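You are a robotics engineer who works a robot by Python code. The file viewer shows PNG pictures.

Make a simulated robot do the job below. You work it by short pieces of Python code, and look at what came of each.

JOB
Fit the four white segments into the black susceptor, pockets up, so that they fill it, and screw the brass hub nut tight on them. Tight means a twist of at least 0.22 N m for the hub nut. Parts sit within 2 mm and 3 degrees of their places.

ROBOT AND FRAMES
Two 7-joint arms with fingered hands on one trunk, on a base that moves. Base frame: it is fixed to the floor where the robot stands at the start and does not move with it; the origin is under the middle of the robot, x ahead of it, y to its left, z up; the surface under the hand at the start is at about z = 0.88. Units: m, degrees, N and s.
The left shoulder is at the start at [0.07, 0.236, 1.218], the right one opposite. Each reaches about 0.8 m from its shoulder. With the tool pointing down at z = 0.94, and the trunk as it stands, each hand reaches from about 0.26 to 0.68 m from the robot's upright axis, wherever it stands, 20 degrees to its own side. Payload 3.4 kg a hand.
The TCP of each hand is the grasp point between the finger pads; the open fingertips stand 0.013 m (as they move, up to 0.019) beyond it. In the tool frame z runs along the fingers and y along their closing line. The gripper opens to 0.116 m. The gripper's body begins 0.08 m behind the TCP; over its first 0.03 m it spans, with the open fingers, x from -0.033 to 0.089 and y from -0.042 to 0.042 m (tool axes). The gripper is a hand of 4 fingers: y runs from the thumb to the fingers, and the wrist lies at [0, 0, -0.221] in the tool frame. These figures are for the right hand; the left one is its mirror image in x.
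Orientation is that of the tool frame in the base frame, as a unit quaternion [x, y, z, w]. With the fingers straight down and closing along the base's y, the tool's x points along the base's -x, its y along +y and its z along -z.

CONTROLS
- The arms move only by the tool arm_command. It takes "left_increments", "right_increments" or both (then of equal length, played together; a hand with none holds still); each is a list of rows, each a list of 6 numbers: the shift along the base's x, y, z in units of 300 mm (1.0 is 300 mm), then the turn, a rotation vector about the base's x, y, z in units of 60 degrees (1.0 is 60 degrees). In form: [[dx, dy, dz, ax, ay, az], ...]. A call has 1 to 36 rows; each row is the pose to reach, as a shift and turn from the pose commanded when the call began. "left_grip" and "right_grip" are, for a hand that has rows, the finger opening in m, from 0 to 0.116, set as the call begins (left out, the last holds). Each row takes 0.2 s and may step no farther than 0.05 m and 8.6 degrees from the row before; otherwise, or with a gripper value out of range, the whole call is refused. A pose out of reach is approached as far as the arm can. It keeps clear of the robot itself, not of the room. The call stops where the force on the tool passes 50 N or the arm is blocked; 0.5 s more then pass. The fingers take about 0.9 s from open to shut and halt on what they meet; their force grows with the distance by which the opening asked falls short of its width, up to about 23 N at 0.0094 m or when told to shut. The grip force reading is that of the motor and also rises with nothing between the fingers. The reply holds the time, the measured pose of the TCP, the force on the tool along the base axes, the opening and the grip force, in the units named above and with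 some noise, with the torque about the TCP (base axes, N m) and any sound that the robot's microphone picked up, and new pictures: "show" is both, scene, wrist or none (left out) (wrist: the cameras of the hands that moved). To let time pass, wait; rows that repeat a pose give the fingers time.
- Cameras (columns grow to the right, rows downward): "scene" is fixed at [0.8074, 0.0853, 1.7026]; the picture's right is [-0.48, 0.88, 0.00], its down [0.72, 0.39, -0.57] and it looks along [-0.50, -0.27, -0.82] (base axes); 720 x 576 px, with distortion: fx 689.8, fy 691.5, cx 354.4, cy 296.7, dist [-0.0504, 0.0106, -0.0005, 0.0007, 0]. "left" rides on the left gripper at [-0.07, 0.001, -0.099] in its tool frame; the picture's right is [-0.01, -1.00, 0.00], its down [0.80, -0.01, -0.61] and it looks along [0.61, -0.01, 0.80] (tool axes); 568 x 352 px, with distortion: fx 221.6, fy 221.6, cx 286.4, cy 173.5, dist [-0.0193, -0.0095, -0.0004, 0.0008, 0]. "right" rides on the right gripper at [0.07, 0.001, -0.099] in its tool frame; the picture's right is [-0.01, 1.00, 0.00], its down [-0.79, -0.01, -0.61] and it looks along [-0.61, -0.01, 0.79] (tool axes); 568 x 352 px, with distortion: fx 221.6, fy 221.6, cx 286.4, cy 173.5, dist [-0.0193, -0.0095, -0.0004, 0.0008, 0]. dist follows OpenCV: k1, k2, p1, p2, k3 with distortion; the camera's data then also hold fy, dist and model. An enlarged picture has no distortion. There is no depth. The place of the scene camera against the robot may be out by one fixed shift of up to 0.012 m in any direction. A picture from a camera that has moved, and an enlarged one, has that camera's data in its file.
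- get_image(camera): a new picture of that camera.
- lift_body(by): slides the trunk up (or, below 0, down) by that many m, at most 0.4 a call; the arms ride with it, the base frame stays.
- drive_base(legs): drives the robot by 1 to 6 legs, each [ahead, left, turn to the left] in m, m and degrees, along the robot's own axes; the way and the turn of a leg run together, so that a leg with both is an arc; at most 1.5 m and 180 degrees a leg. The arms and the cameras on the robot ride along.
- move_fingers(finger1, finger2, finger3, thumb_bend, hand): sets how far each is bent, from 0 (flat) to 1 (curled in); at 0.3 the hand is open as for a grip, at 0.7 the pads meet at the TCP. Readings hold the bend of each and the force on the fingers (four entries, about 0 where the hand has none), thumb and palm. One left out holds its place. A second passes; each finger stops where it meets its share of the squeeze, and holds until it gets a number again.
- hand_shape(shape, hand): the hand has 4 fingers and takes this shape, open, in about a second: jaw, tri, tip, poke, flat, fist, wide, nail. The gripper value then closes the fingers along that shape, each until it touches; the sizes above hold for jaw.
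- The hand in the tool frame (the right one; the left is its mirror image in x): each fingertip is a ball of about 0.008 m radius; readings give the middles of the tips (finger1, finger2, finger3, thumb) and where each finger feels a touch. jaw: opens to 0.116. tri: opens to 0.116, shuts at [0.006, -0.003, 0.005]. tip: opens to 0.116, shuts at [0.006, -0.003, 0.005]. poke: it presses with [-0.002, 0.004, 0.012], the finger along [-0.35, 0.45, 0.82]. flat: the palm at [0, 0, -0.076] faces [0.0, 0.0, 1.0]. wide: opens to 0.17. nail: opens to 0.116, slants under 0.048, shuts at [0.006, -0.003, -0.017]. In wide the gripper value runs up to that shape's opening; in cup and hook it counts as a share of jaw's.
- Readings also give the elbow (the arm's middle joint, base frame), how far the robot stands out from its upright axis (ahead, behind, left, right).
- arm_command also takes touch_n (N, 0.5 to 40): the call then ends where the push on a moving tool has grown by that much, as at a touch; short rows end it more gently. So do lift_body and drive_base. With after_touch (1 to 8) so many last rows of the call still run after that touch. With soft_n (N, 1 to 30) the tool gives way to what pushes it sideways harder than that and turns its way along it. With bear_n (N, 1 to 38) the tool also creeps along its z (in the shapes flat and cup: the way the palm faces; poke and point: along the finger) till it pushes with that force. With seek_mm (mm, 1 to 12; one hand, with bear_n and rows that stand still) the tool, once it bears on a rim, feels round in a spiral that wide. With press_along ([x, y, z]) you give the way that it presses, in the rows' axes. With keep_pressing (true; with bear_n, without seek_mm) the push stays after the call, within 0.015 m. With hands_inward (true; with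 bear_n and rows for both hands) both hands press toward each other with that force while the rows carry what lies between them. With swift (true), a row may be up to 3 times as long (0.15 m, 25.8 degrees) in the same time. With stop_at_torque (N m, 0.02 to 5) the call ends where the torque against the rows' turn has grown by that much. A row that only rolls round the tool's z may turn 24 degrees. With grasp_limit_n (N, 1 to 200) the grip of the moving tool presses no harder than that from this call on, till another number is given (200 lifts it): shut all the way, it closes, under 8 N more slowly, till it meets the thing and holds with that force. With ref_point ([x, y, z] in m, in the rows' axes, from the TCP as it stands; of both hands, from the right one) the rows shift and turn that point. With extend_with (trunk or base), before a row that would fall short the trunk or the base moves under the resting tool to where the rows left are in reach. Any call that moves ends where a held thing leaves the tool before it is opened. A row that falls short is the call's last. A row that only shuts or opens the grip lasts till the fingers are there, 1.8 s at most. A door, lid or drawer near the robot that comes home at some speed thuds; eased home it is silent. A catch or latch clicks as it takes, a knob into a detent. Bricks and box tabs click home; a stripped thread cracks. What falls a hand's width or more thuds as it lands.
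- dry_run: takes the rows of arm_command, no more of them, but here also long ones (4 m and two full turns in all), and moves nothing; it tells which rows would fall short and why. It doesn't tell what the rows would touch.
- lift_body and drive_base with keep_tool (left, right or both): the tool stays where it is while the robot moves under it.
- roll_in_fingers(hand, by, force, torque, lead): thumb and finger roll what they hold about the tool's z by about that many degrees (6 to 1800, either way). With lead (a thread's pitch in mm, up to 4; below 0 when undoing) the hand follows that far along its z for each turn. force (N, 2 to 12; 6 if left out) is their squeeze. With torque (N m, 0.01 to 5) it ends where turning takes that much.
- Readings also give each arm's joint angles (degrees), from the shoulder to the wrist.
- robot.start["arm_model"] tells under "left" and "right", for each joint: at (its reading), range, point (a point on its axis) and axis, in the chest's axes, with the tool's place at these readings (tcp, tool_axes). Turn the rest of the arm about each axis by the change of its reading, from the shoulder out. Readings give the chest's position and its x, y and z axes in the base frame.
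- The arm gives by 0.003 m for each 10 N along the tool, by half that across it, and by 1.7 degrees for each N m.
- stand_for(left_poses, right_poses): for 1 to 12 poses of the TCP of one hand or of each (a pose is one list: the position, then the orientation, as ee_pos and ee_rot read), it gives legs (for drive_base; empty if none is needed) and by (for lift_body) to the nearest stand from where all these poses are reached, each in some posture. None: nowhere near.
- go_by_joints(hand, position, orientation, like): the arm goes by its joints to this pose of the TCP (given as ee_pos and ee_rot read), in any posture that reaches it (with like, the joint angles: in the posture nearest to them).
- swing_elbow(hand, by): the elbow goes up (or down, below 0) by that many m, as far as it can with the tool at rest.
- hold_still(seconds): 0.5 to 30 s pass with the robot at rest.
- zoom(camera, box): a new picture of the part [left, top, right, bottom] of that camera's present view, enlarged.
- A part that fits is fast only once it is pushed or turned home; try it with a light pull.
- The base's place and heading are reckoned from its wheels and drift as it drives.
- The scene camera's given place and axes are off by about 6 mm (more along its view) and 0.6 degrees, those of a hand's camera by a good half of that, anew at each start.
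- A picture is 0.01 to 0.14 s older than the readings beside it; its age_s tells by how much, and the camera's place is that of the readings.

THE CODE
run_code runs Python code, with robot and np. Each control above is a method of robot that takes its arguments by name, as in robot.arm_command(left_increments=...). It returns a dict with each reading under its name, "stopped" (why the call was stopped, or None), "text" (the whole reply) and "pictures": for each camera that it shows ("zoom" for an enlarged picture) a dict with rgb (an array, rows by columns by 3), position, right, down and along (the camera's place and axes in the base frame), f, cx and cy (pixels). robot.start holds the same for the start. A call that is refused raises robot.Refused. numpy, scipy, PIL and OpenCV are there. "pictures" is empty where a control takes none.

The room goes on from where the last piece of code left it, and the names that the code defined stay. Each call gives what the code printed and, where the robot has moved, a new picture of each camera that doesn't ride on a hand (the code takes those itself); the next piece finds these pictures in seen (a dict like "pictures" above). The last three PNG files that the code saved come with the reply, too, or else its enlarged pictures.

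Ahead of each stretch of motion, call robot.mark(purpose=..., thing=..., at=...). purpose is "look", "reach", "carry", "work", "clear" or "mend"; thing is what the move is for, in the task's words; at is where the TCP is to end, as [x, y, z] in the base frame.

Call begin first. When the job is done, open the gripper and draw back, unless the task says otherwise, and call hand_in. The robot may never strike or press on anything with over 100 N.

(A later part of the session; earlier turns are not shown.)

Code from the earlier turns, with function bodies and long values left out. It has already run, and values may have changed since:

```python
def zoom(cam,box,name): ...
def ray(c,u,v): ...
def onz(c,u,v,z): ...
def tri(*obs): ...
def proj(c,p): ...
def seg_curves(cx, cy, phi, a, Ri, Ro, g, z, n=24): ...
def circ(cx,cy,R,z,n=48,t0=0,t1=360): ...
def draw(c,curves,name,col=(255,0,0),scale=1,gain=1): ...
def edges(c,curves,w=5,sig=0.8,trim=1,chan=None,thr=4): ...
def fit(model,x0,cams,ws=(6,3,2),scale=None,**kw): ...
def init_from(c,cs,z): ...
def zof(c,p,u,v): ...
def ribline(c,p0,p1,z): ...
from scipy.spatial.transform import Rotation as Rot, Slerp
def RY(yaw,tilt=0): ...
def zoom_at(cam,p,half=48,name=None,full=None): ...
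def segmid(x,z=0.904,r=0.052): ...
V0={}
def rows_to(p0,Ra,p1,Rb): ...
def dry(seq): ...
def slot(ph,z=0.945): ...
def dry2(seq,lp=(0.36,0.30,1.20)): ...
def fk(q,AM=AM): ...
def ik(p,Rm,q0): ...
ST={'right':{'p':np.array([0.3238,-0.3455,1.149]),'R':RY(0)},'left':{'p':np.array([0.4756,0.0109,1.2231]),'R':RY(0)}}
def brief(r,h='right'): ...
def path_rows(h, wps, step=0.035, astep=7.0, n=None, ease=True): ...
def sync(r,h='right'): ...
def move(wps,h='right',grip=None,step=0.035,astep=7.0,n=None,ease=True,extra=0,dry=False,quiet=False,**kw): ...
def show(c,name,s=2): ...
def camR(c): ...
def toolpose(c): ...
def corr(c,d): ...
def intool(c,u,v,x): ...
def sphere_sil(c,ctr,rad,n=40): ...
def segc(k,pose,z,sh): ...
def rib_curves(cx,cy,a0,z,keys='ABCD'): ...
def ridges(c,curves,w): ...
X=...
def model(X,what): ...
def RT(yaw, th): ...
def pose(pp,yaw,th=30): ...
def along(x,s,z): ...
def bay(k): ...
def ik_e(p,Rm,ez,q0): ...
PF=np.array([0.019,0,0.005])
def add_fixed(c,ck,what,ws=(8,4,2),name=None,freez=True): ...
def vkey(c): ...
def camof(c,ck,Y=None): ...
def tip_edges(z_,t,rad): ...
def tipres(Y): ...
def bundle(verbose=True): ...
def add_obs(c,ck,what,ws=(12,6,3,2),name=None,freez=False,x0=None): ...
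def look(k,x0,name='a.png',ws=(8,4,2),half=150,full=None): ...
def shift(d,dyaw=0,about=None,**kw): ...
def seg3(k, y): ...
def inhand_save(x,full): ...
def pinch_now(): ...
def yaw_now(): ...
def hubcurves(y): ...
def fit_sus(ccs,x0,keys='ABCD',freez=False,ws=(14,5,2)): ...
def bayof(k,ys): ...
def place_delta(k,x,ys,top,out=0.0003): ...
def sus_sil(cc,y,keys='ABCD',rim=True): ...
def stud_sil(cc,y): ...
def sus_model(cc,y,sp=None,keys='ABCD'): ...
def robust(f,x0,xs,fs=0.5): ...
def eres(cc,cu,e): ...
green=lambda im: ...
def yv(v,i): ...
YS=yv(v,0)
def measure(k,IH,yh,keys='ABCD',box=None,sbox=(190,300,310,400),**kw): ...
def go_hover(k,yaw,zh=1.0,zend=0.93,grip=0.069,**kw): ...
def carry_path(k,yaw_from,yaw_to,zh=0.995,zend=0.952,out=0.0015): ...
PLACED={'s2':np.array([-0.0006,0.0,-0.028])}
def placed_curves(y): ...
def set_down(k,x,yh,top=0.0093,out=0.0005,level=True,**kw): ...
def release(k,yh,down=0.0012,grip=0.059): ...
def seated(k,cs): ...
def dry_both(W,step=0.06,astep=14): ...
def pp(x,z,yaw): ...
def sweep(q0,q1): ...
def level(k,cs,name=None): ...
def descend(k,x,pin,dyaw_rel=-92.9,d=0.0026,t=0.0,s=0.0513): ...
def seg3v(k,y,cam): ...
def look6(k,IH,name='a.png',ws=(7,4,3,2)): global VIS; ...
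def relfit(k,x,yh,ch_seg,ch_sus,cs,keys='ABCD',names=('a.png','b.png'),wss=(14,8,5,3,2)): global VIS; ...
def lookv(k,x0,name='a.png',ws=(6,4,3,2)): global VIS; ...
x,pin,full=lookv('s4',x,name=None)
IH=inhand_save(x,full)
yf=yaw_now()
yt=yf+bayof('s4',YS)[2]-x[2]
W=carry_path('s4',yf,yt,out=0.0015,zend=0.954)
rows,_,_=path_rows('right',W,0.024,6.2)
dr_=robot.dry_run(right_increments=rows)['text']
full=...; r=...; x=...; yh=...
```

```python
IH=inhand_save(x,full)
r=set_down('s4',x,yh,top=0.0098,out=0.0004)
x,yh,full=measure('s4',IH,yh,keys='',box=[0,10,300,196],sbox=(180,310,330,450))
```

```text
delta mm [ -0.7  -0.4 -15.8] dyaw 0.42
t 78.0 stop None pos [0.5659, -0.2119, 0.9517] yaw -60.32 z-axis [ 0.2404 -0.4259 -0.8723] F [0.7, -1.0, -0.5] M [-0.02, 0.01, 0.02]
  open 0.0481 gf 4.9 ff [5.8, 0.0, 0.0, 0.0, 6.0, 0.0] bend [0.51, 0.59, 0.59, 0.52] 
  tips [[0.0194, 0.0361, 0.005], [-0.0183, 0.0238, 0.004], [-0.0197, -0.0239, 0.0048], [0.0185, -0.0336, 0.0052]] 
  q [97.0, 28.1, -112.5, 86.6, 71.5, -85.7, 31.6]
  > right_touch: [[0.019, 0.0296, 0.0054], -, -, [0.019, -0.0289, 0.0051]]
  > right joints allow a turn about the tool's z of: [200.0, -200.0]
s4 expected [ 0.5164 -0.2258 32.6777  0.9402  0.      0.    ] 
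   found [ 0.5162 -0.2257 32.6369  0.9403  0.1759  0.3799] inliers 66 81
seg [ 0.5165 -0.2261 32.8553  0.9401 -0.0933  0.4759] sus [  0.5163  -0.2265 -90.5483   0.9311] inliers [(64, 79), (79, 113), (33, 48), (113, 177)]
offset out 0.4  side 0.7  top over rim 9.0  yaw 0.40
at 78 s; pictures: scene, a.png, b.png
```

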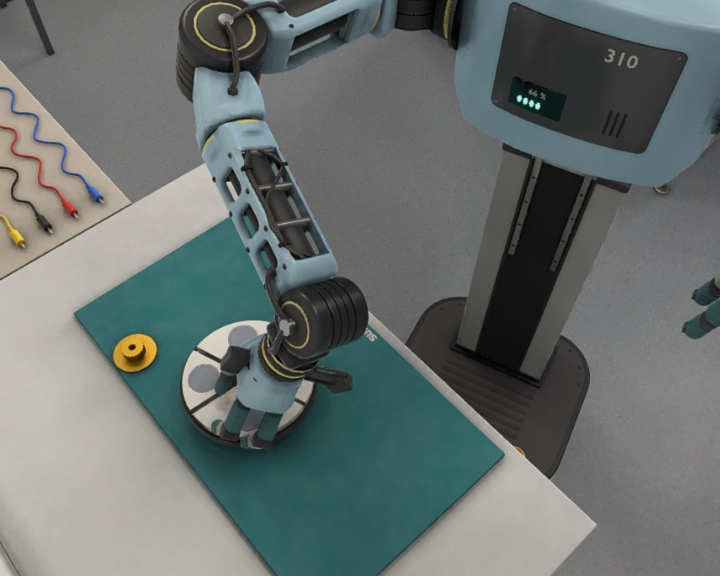

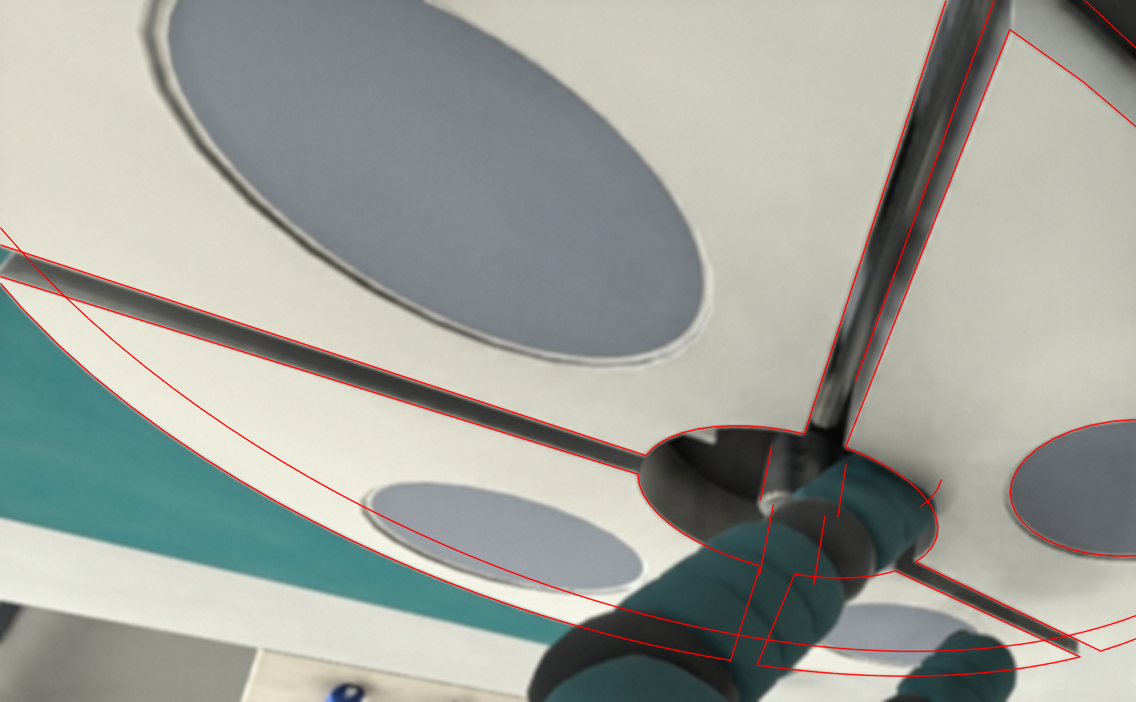

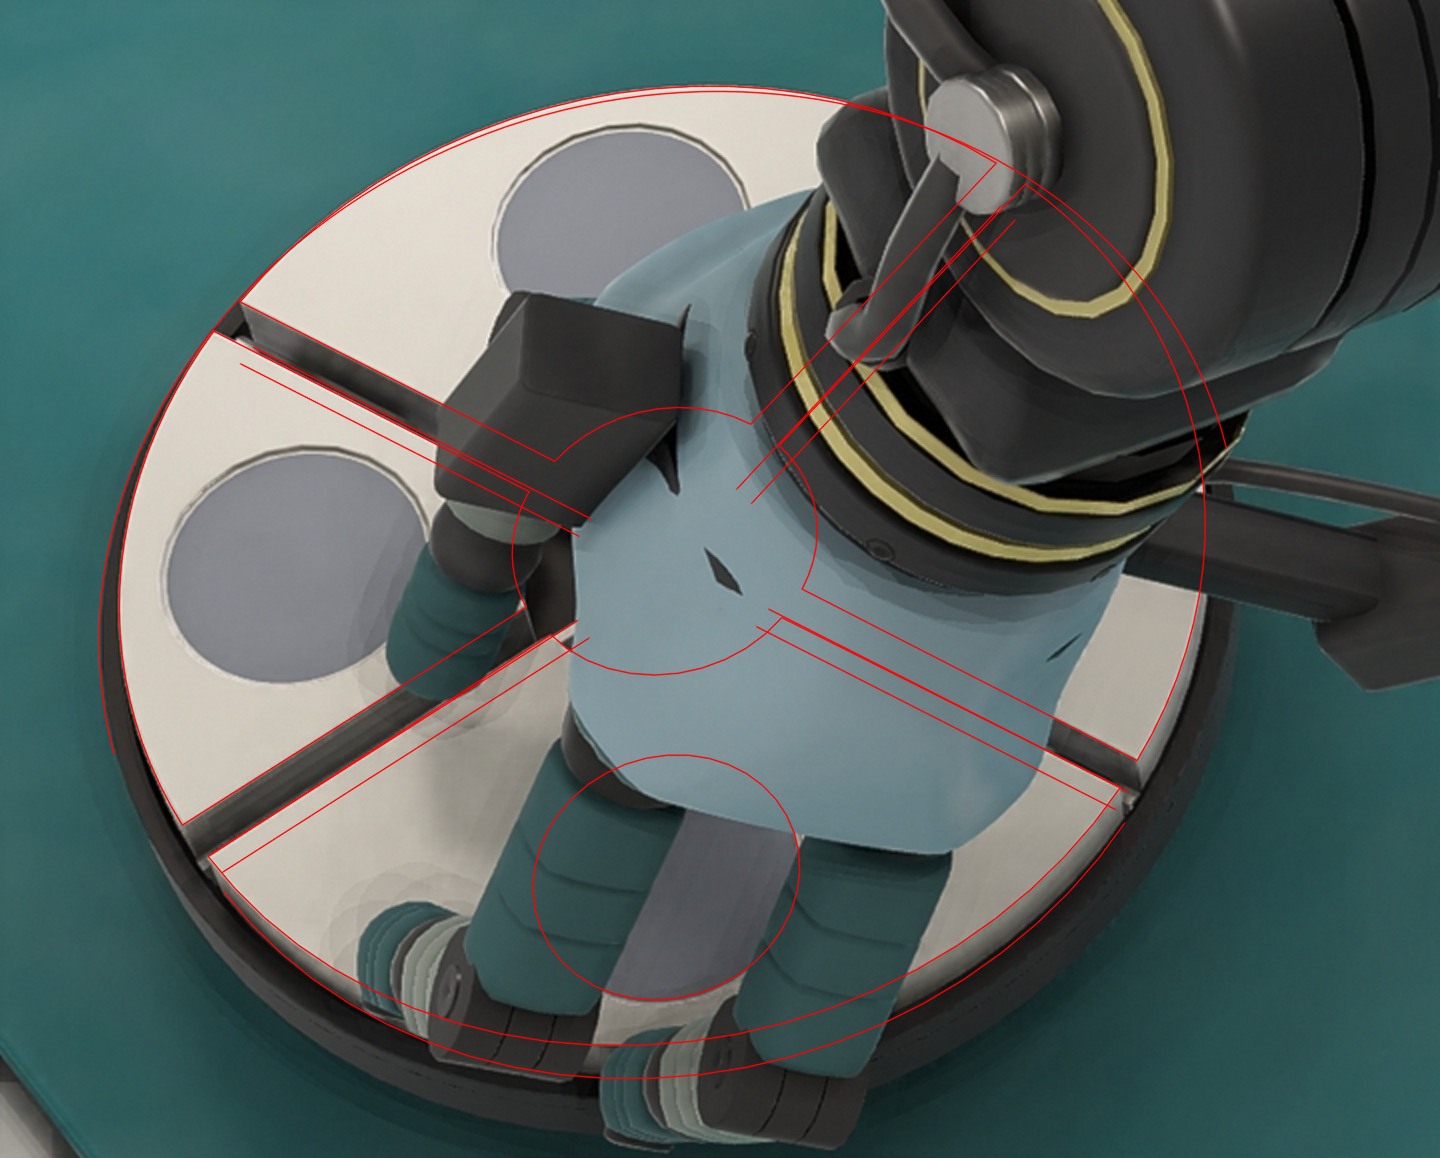

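```python
u,r=release('s4',yh,down=0)
if r['right_finger forces'][0]<1:
    r=shift(u*0.0005+[0,0,0.03],step=0.01,ease=False)
cn=corr(zoom('scene',[75,305,195,401],'t.png'),X['ds']);cv0=camof(V0['nut'],'dr')
zm=X['zs'][0]-0.012
def farcirc(c,x,y,R,z,half=100,near=False,n=40):
    o=c['position'];a0=np.degrees(np.arctan2(y-o[1],x-o[0]))+(180 if near else 0);return circ(x,y,R,z,n,a0-half,a0+half)
def nut_model(c,v):
    x,y,Rf,zf,Rh,zh,Rb=v
    return [farcirc(c,x,y,Rf,zf,178,n=70),circ(x,y,Rh,zh),circ(x,y,Rb,zh,n=24)]
a=onz(cn,345,254,0.907);print(a, onz(cn,362,287,zm+.003))
show(V0['nut'],'c.png')
pt,_=tri((cn,345,254),(camof(V0['nut'],'dr'),*proj(cv0,a)))
c0=onz(cn,362,287,zm+.003)
zh=zof(cn,c0,345,254);print('head top',zh,'mat',zm)
v=np.array([c0[0],c0[1],0.030,zm+.003,0.0155,zh,0.005])
yel=lambda im: im[...,0]
for w in (10,5,3):
    E=[edges(c,nut_model(c,v),w=w,chan=yel) for c in (cn,cv0)]
    s=robust(lambda v:np.concatenate([eres(c,nut_model(c,v),e) for c,e in zip((cn,cv0),E)]),v,np.ones(7)*.001,fs=1.5);v=s.x
print(v);NUT=v.copy()
draw(cn,nut_model(cn,v)+[farcirc(cn,v[0],v[1],v[2],zm,80,True),farcirc(cn,v[0],v[1],v[4],v[3],85,True)],'a.png',scale=2);draw(cv0,nut_model(cv0,v),'c.png',scale=2)
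```

```text
t 79.2 stop None pos [0.5659, -0.2105, 0.9521] yaw -60.29 z-axis [ 0.2414 -0.4243 -0.8727] F [1.9, 2.0, 0.6] M [0.02, -0.02, -0.06]
  open 0.0566 gf 0.1 ff [0.0, 0.0, 0.0, 0.1, 2.0, 0.0] bend [0.49, 0.55, 0.55, 0.5] 
  tips [[0.0189, 0.0383, 0.0052], [-0.019, 0.0284, 0.0029], [-0.0192, -0.0283, 0.0046], [0.0193, -0.0396, 0.0048]] 
  q [96.9, 27.9, -112.4, 86.1, 71.6, -85.6, 31.4]
  > right_touch: [-, -, -, [0.0158, -0.0462, 0.0057]]
  > right joints allow a turn about the tool's z of: [200.0, -200.0]
t 80.7 stop None pos [0.5664, -0.2114, 0.9826] yaw -60.29 z-axis [ 0.2414 -0.4243 -0.8727] F [0.6, -0.6, 0.5] M [-0.03, 0.0, -0.01]
  open 0.0595 gf 0.1 ff [0.0, 0.0, 0.1, 0.1, 0.0, 0.1] bend [0.49, 0.5, 0.5, 0.5] 
  tips [[0.0189, 0.0383, 0.0052], [-0.0193, 0.0362, 0.0053], [-0.0196, -0.0364, 0.005], [0.0188, -0.0382, 0.0048]] 
  q [101.0, 28.5, -112.2, 87.4, 74.7, -87.7, 30.0]
  > right joints allow a turn about the tool's z of: [160.0, -200.0]
t.png (579, 720, 3) 4058.0 1660.3 -44.5
[ 0.5389 -0.3985  0.907 ] [ 0.5385 -0.3992  0.8912]
head top 0.9058872331379635 mat 0.8881817824069572
[ 0.5381 -0.3997  0.029   0.8911  0.0145  0.9053  0.005 ]
at 81 s; pictures: scene, t.png, a.png, c.png
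```

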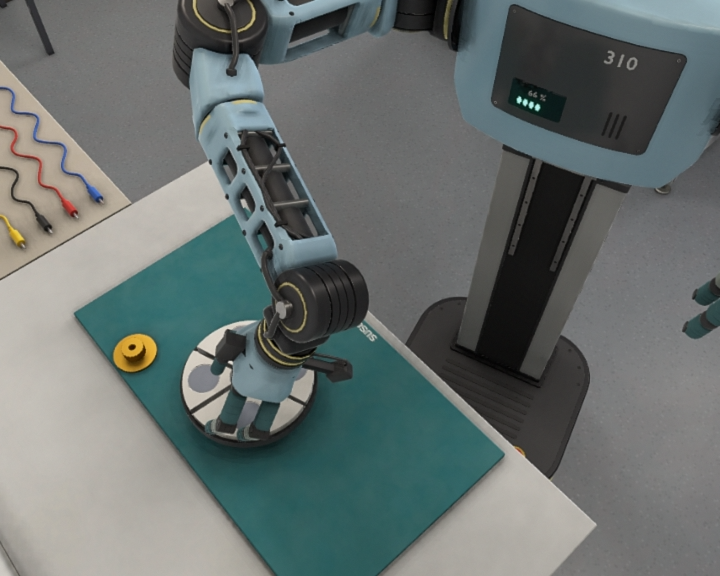

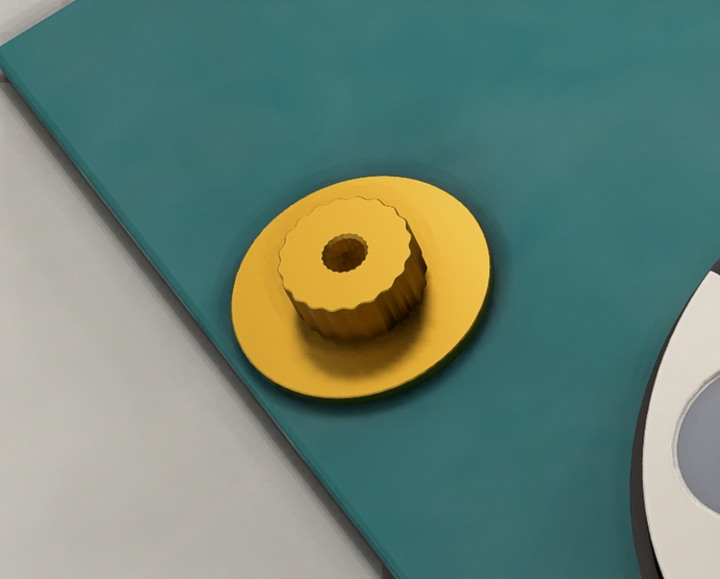

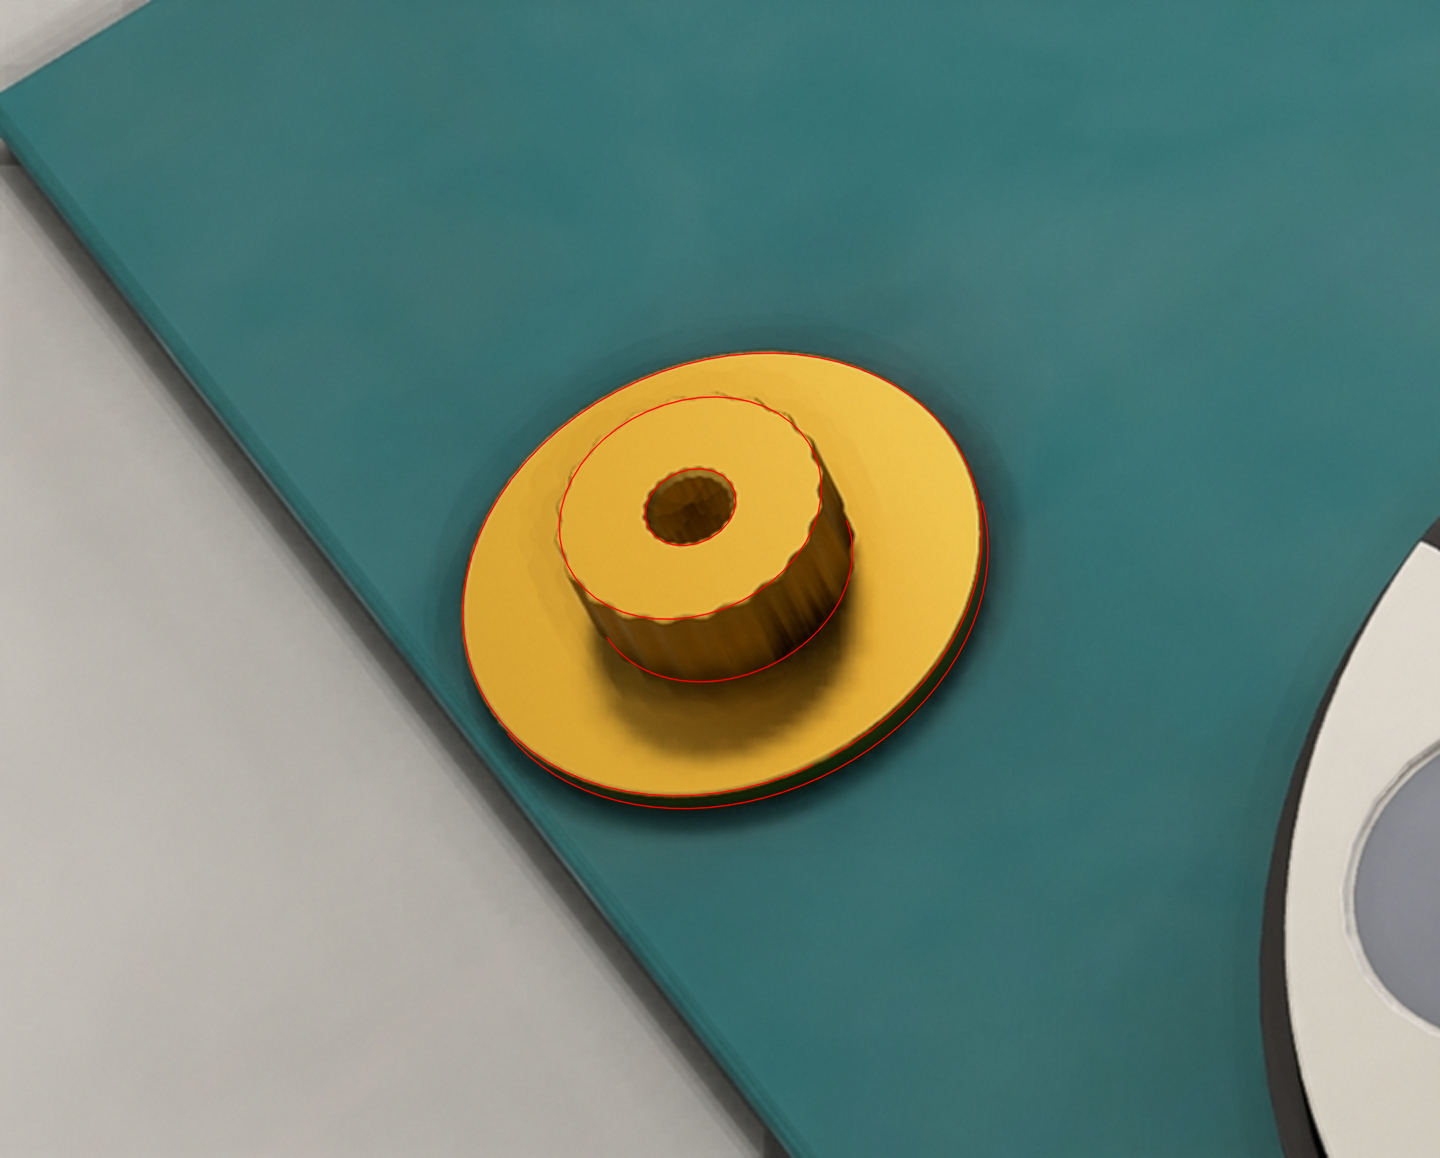

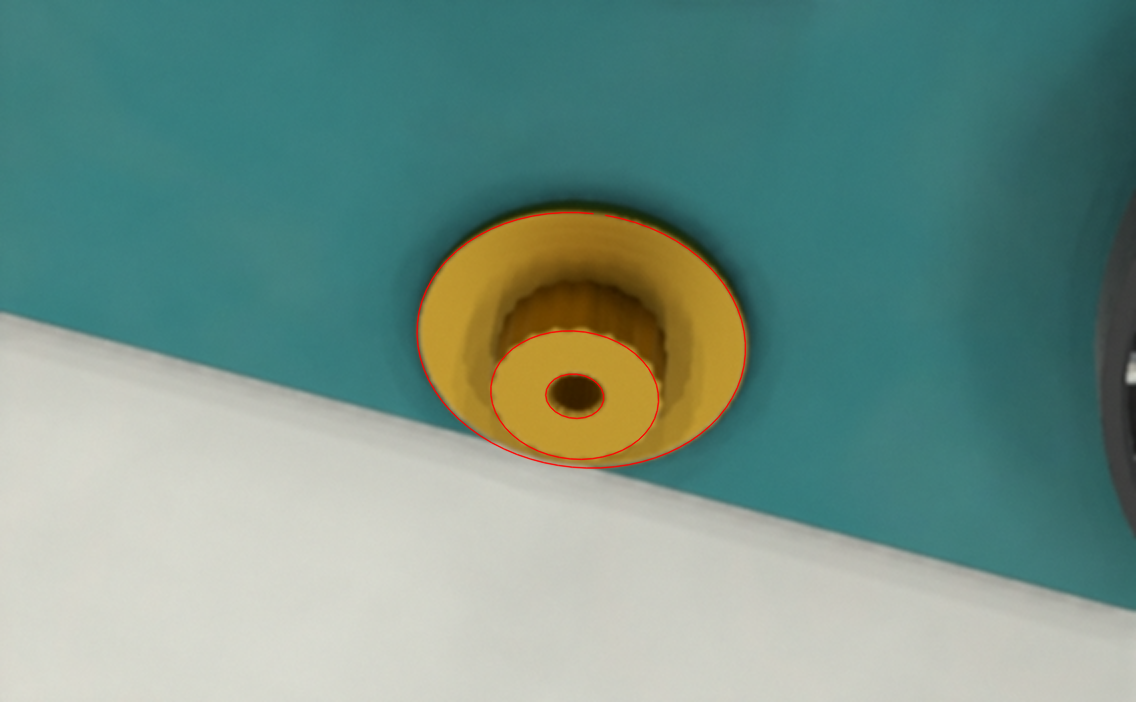

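```python
a=ST['right']['p'];b=np.array([NUT[0],NUT[1],0.94])
qn=np.array(r['right_joint angles'])
for yy in (30,90,130):
    q,e,el=ik_e(np.array([YS[0],YS[1],0.96]),RY(yy),1.24,qn-[0,0,0,0,0,0,yy+60]);print(yy,np.round(q),e)
W=[(a+[0,-.01,.025],RT(-55,-26)),(np.r_[(a*.4+b*.6)[:2],1.015],RT(-10,-10)),(b+[0,0.01,.045],RT(24,-1)),(b,RY(30))]
rows,_,_=path_rows('right',W,0.028,7);dr_=robot.dry_run(right_increments=rows)['text'];print(len(rows),dr_)
if dr_.startswith('every'):
    robot.mark(purpose='reach',thing='brass hub nut',at=[float(NUT[0]),float(NUT[1]),0.9055])
    r=move(W,step=0.028,astep=7,grip=0.04)
    full=robot.get_image(camera='right')['pictures']['right'];show(full,'a.png')
    cs=corr(zoom('scene',[175,310,325,455],'b.png'),X['ds']);PLACED['s4']=seated('s4',cs)
    for k in PLACED: level(k,cs)
```

```text
30 [  98.   46. -108.   91.   96.  -78.  -76.] 6.661338147750939e-13
90 [  98.   46. -108.   91.   96.  -78. -136.] 8.881784197001252e-13
130 [  98.   46. -108.   91.   96.  -78. -176.] 8.130392906923518e-13
18 every row is in reach
right fingertips at the last pose, as now bent (base frame): [[0.503, -0.376, 0.935], [0.536, -0.358, 0.935], [0.573, -0.422, 0.935], [0.541, -0.442, 0.935]]
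t 85.7 stop None pos [0.5394, -0.4001, 0.9396] yaw 30.02 z-axis [-0.001   0.0039 -1.    ] F [0.2, 0.4, 0.3] M [0.01, 0.0, 0.01]
  open 0.0404 gf 0.2 ff [0.1, 0.0, 0.1, 0.0, 0.1, 0.0] bend [0.57, 0.56, 0.56, 0.56] 
  tips [[0.0186, 0.0283, 0.0048], [-0.0192, 0.0276, 0.0047], [-0.0188, -0.0285, 0.0042], [0.0187, -0.0283, 0.0057]] 
  q [95.7, 56.9, -108.7, 73.4, 97.2, -77.5, -104.8]
  > right joints allow a turn about the tool's z of: [280.0, -60.0]
b.png (579, 720, 3) 2738.5 777.0 -52.8
s4 offset [0.0003 0.0002 0.5525] 0.2833580419534455 60
s2 offset [-0.0006 -0.      0.0019] roll,pitch [-0.028  -0.1632] 0.03521849556562068 60
s1b offset [-0.0004  0.0004 -0.1581] roll,pitch [0.2434 0.0655] 0.06119629719169487 60
s3 offset [ 0.0003 -0.0005 -0.071 ] roll,pitch [-0.4159  0.2178] 0.1481311923467355 60
s4 offset [0.0004 0.0002 0.6707] roll,pitch [-0.2129  0.4866] 0.07292509224862323 60
at 86 s; pictures: scene, a.png, b.png
```

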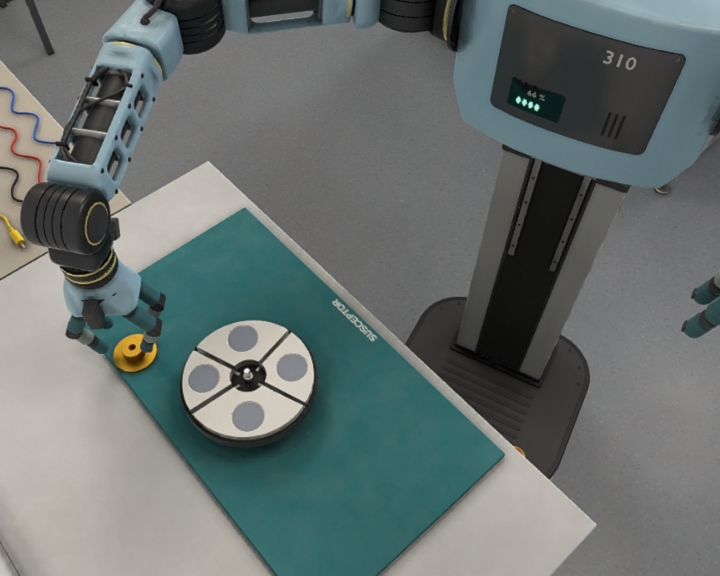

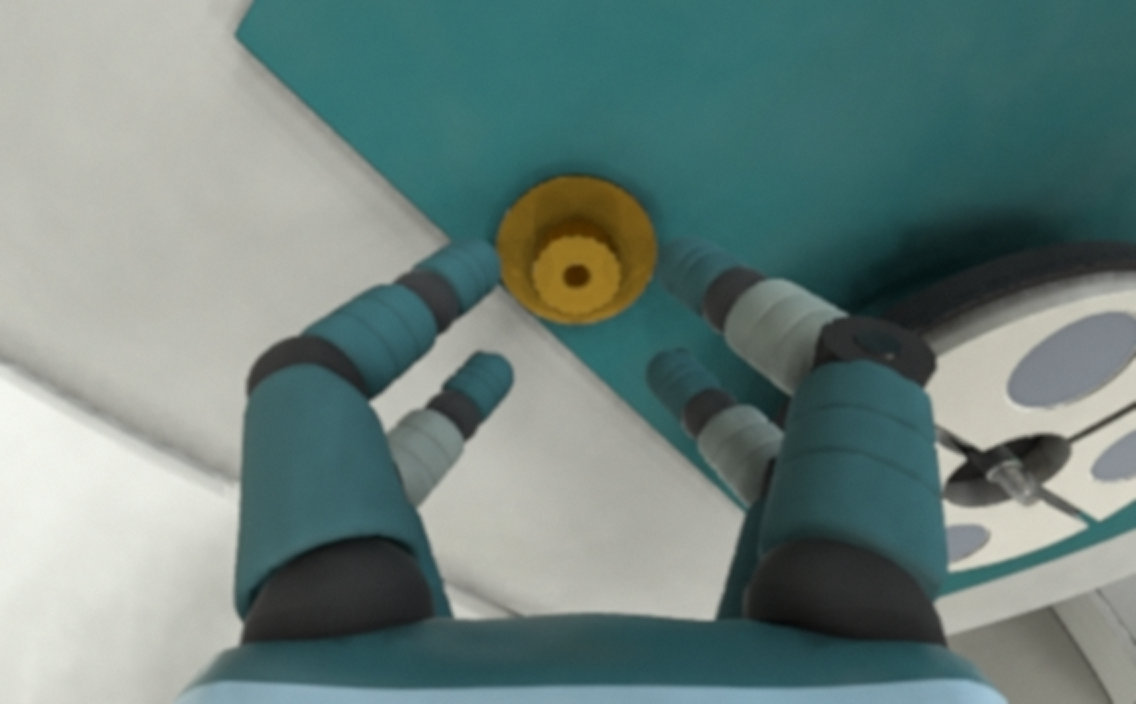

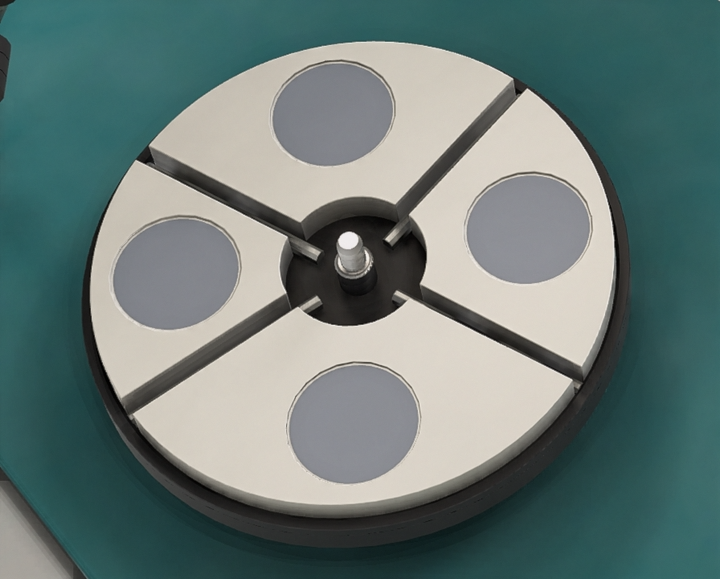

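```python
def nut3(c,y):  # x,y,z of the head's top, tilt about x and y (deg)
    ctr=np.array(y[:3]);cu=[farcirc(c,y[0],y[1],0.029,y[2]-0.0142,178,n=70),circ(y[0],y[1],0.0145,y[2]),circ(y[0],y[1],0.005,y[2],n=24)]
    if len(y)>3:
        Rm=Rot.from_rotvec(np.radians([y[3],y[4],0])).as_matrix();cu=[(q-ctr)@Rm.T+ctr for q in cu]
    return cu
def look_nut(y0,name='a.png',ws=(14,8,4,3),half=75,tilt=False):
    full=robot.get_image(camera='right')['pictures']['right']
    cc=corr(zoom_at('right',np.array(y0[:3])-[0,0,.008],half,None,full),X['dr']);y=np.r_[y0[:3],0,0] if tilt else np.array(y0[:3],float);ya=y.copy()
    sg=np.array([.003,.003,.002,2,2])[:len(y)]
    for w in ws:
        e=edges(cc,nut3(cc,y),w=w,chan=lambda im:im[...,0]-0.6*im[...,2],thr=2)
        s=robust(lambda v:np.r_[eres(cc,nut3(cc,v),e),(v-ya)/sg*.5],y,sg,fs=max(.8,w/4));y=s.x
    p,Rt=toolpose(full);print('nut',y,'inl',int((np.abs(s.fun)<1).sum()),len(e),'in tool mm',np.round(1000*Rt.T@(y[:3]-p),1))
    if name: draw(cc,nut3(cc,y),name,scale=2)
    return y,p,Rt,full
yn,p,Rt,full=look_nut([NUT[0],NUT[1]-.001,NUT[5]],name='b.png')
d=yn+[0,0,0.0005]-p;print(d)
p0_=ST['right']['p'];r=move([(p0_+d*[1,1,.5],RY(30)),(p0_+d,RY(30))],step=0.008,touch_n=3)
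yn,p,Rt,full=look_nut(yn)
```

```text
nut [ 0.5392 -0.3992  0.9059] inl 107 130 in tool mm [-0.6 -0.7 34.7]
[ 0.0008 -0.0002 -0.0342]
t 87.6 stop None pos [0.5383, -0.4001, 0.9062] yaw 30.02 z-axis [-0.001   0.0039 -1.    ] F [0.3, 0.5, -0.6] M [0.0, -0.02, -0.03]
  open 0.0404 gf 0.1 ff [0.0, 0.1, 0.0, 0.1, 0.0, 0.0] bend [0.57, 0.56, 0.56, 0.56] 
  tips [[0.0186, 0.0283, 0.0048], [-0.0192, 0.0276, 0.0047], [-0.0188, -0.0285, 0.0042], [0.0187, -0.0283, 0.0057]] 
  q [91.3, 55.8, -108.7, 71.5, 96.6, -73.4, -105.4]
  > right joints allow a turn about the tool's z of: [280.0, -60.0]
nut [ 0.5379 -0.3991  0.906 ] inl 85 107 in tool mm [-1.3 -0.1 -0. ]
at 88 s; pictures: scene, b.png, a.png
```

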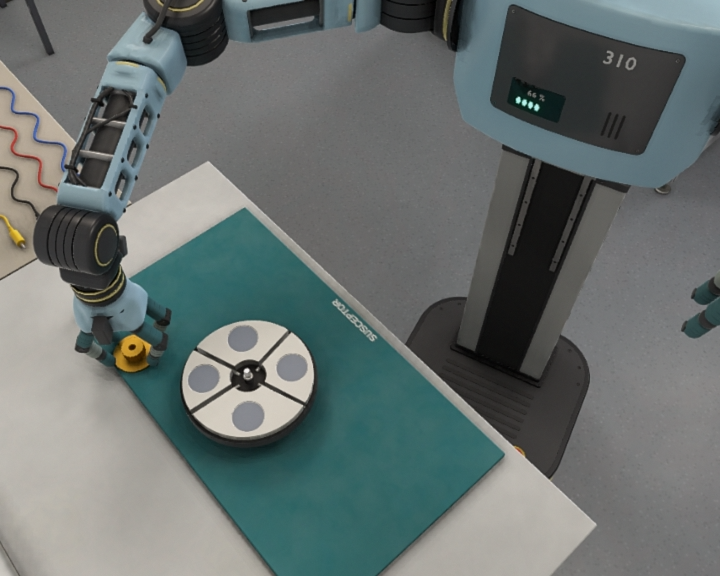

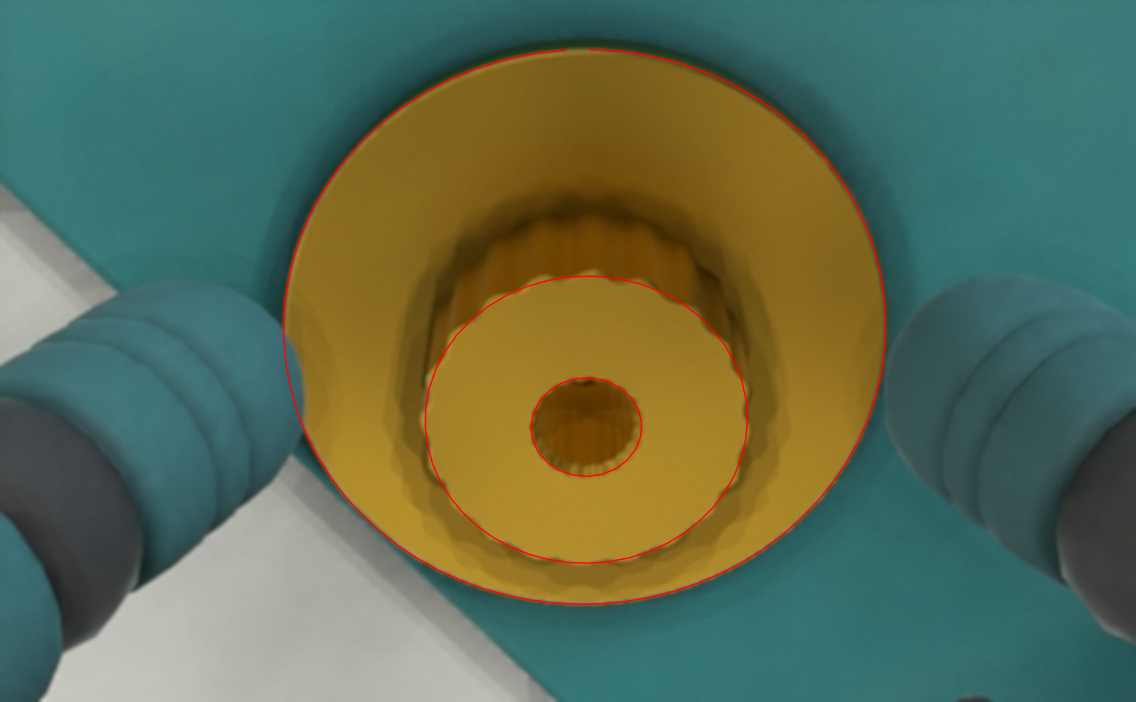

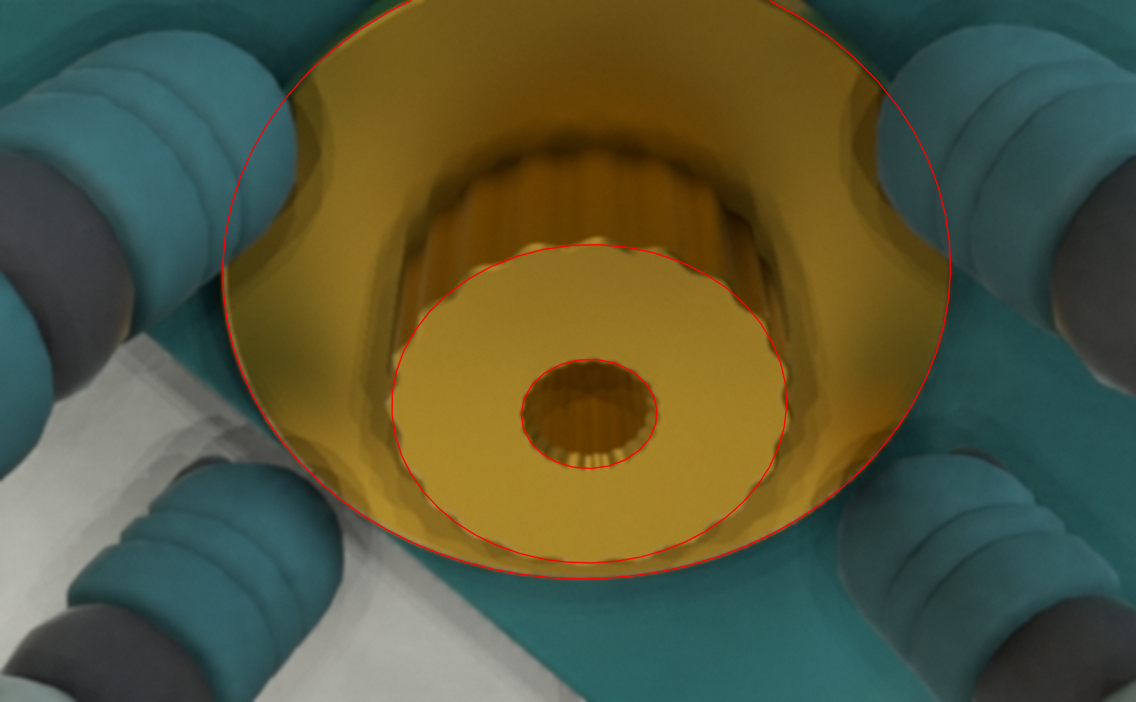

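```python
r=shift([0.0008,0.0005,0],n=1,grip=0.0,grasp_limit_n=14)
yn,p,Rt,full=look_nut(yn,half=85)
```

```text
t 90.1 stop None pos [0.541, -0.3995, 0.9065] yaw 30.02 z-axis [-0.001   0.0039 -1.    ] F [0.3, 0.1, 0.2] M [0.02, 0.0, -0.01]
  open 0.0 gf 9.9 ff [14.1, 14.0, 8.2, 0.1, 0.0, 0.0] bend [0.71, 0.73, 0.71, 0.7] 
  tips [[0.0192, 0.0073, 0.0021], [-0.0182, 0.0021, 0.0016], [-0.0188, -0.0076, 0.0023], [0.0203, -0.0002, 0.0025]] 
  q [91.2, 55.5, -108.7, 71.3, 96.6, -73.4, -105.3]
  > right_touch: [[0.0159, 0.0038, 0.002], [-0.0135, 0.0015, 0.0018], [-0.0135, -0.0039, 0.0015], -]
  > right joints allow a turn about the tool's z of: [280.0, -60.0]
nut [ 0.5388 -0.4     0.9072] inl 50 66 in tool mm [ 0.4 -0.7 -1.2]
at 90 s; pictures: scene, a.png
```

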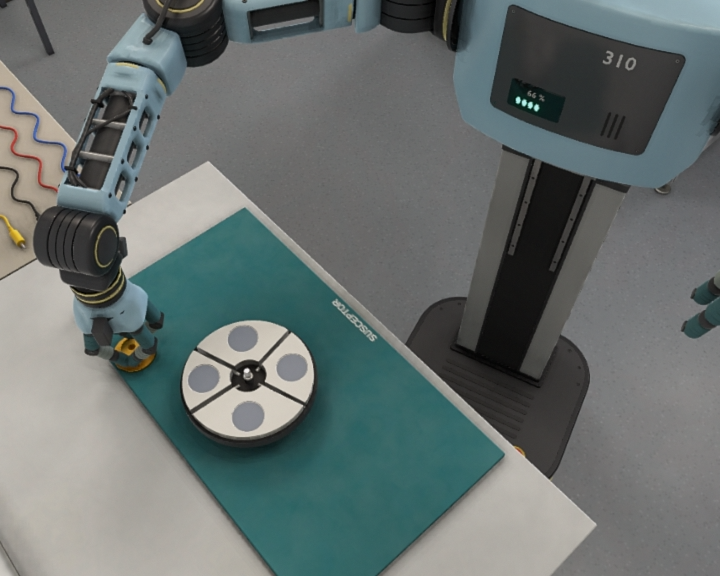

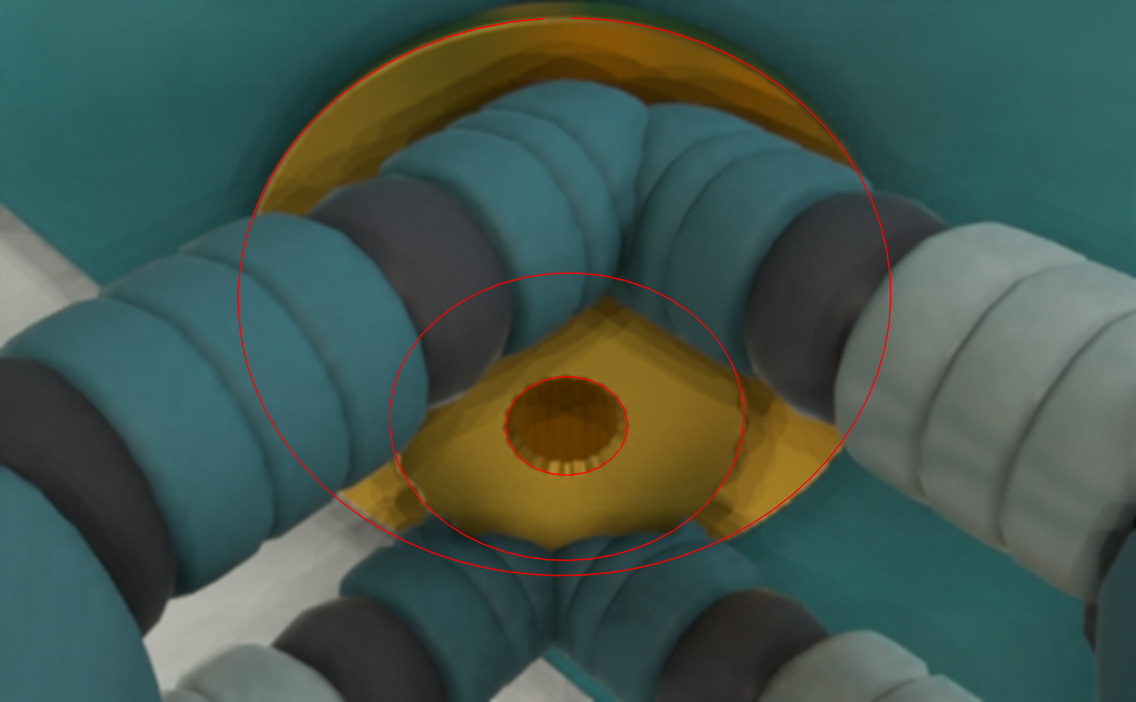

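```python
robot.mark(purpose='carry',thing='brass hub nut',at=[float(YS[0]),float(YS[1]),0.968])
r=shift([0,0,0.04],step=0.015)
yn2,p,Rt,full=look_nut(yn[:3]+[0,0,.04],half=85,tilt=True,ws=(8,4,3))
cs=corr(zoom('scene',[70,290,190,386],'t.png'),X['ds'])
draw(cs,nut3(cs,yn2),'b.png',scale=2)
```

```text
t 91.4 stop None pos [0.5389, -0.4004, 0.9455] yaw 30.02 z-axis [-0.001   0.0039 -1.    ] F [0.4, -0.9, -2.1] M [0.01, -0.05, -0.01]
  open 0.0 gf 14.1 ff [0.0, 18.9, 0.1, 0.1, 0.0, 0.1] bend [0.71, 0.73, 0.71, 0.7] 
  tips [[0.019, 0.0083, 0.0018], [-0.0189, 0.0014, 0.0033], [-0.0188, -0.0076, 0.0023], [0.021, 0.0007, 0.0031]] 
  q [95.2, 57.0, -107.9, 73.4, 96.8, -77.8, -104.8]
  > right_touch: [-, [-0.015, -0.0009, 0.0019], -, -]
  > right joints allow a turn about the tool's z of: [280.0, -60.0]
nut [ 0.5382 -0.4007  0.9464  2.3498  1.7357] inl 53 61 in tool mm [ 0.7 -1.3 -0.7]
t.png (579, 720, 3) 4058.0 1690.2 44.1
at 91 s; pictures: scene, a.png, t.png, b.png
```

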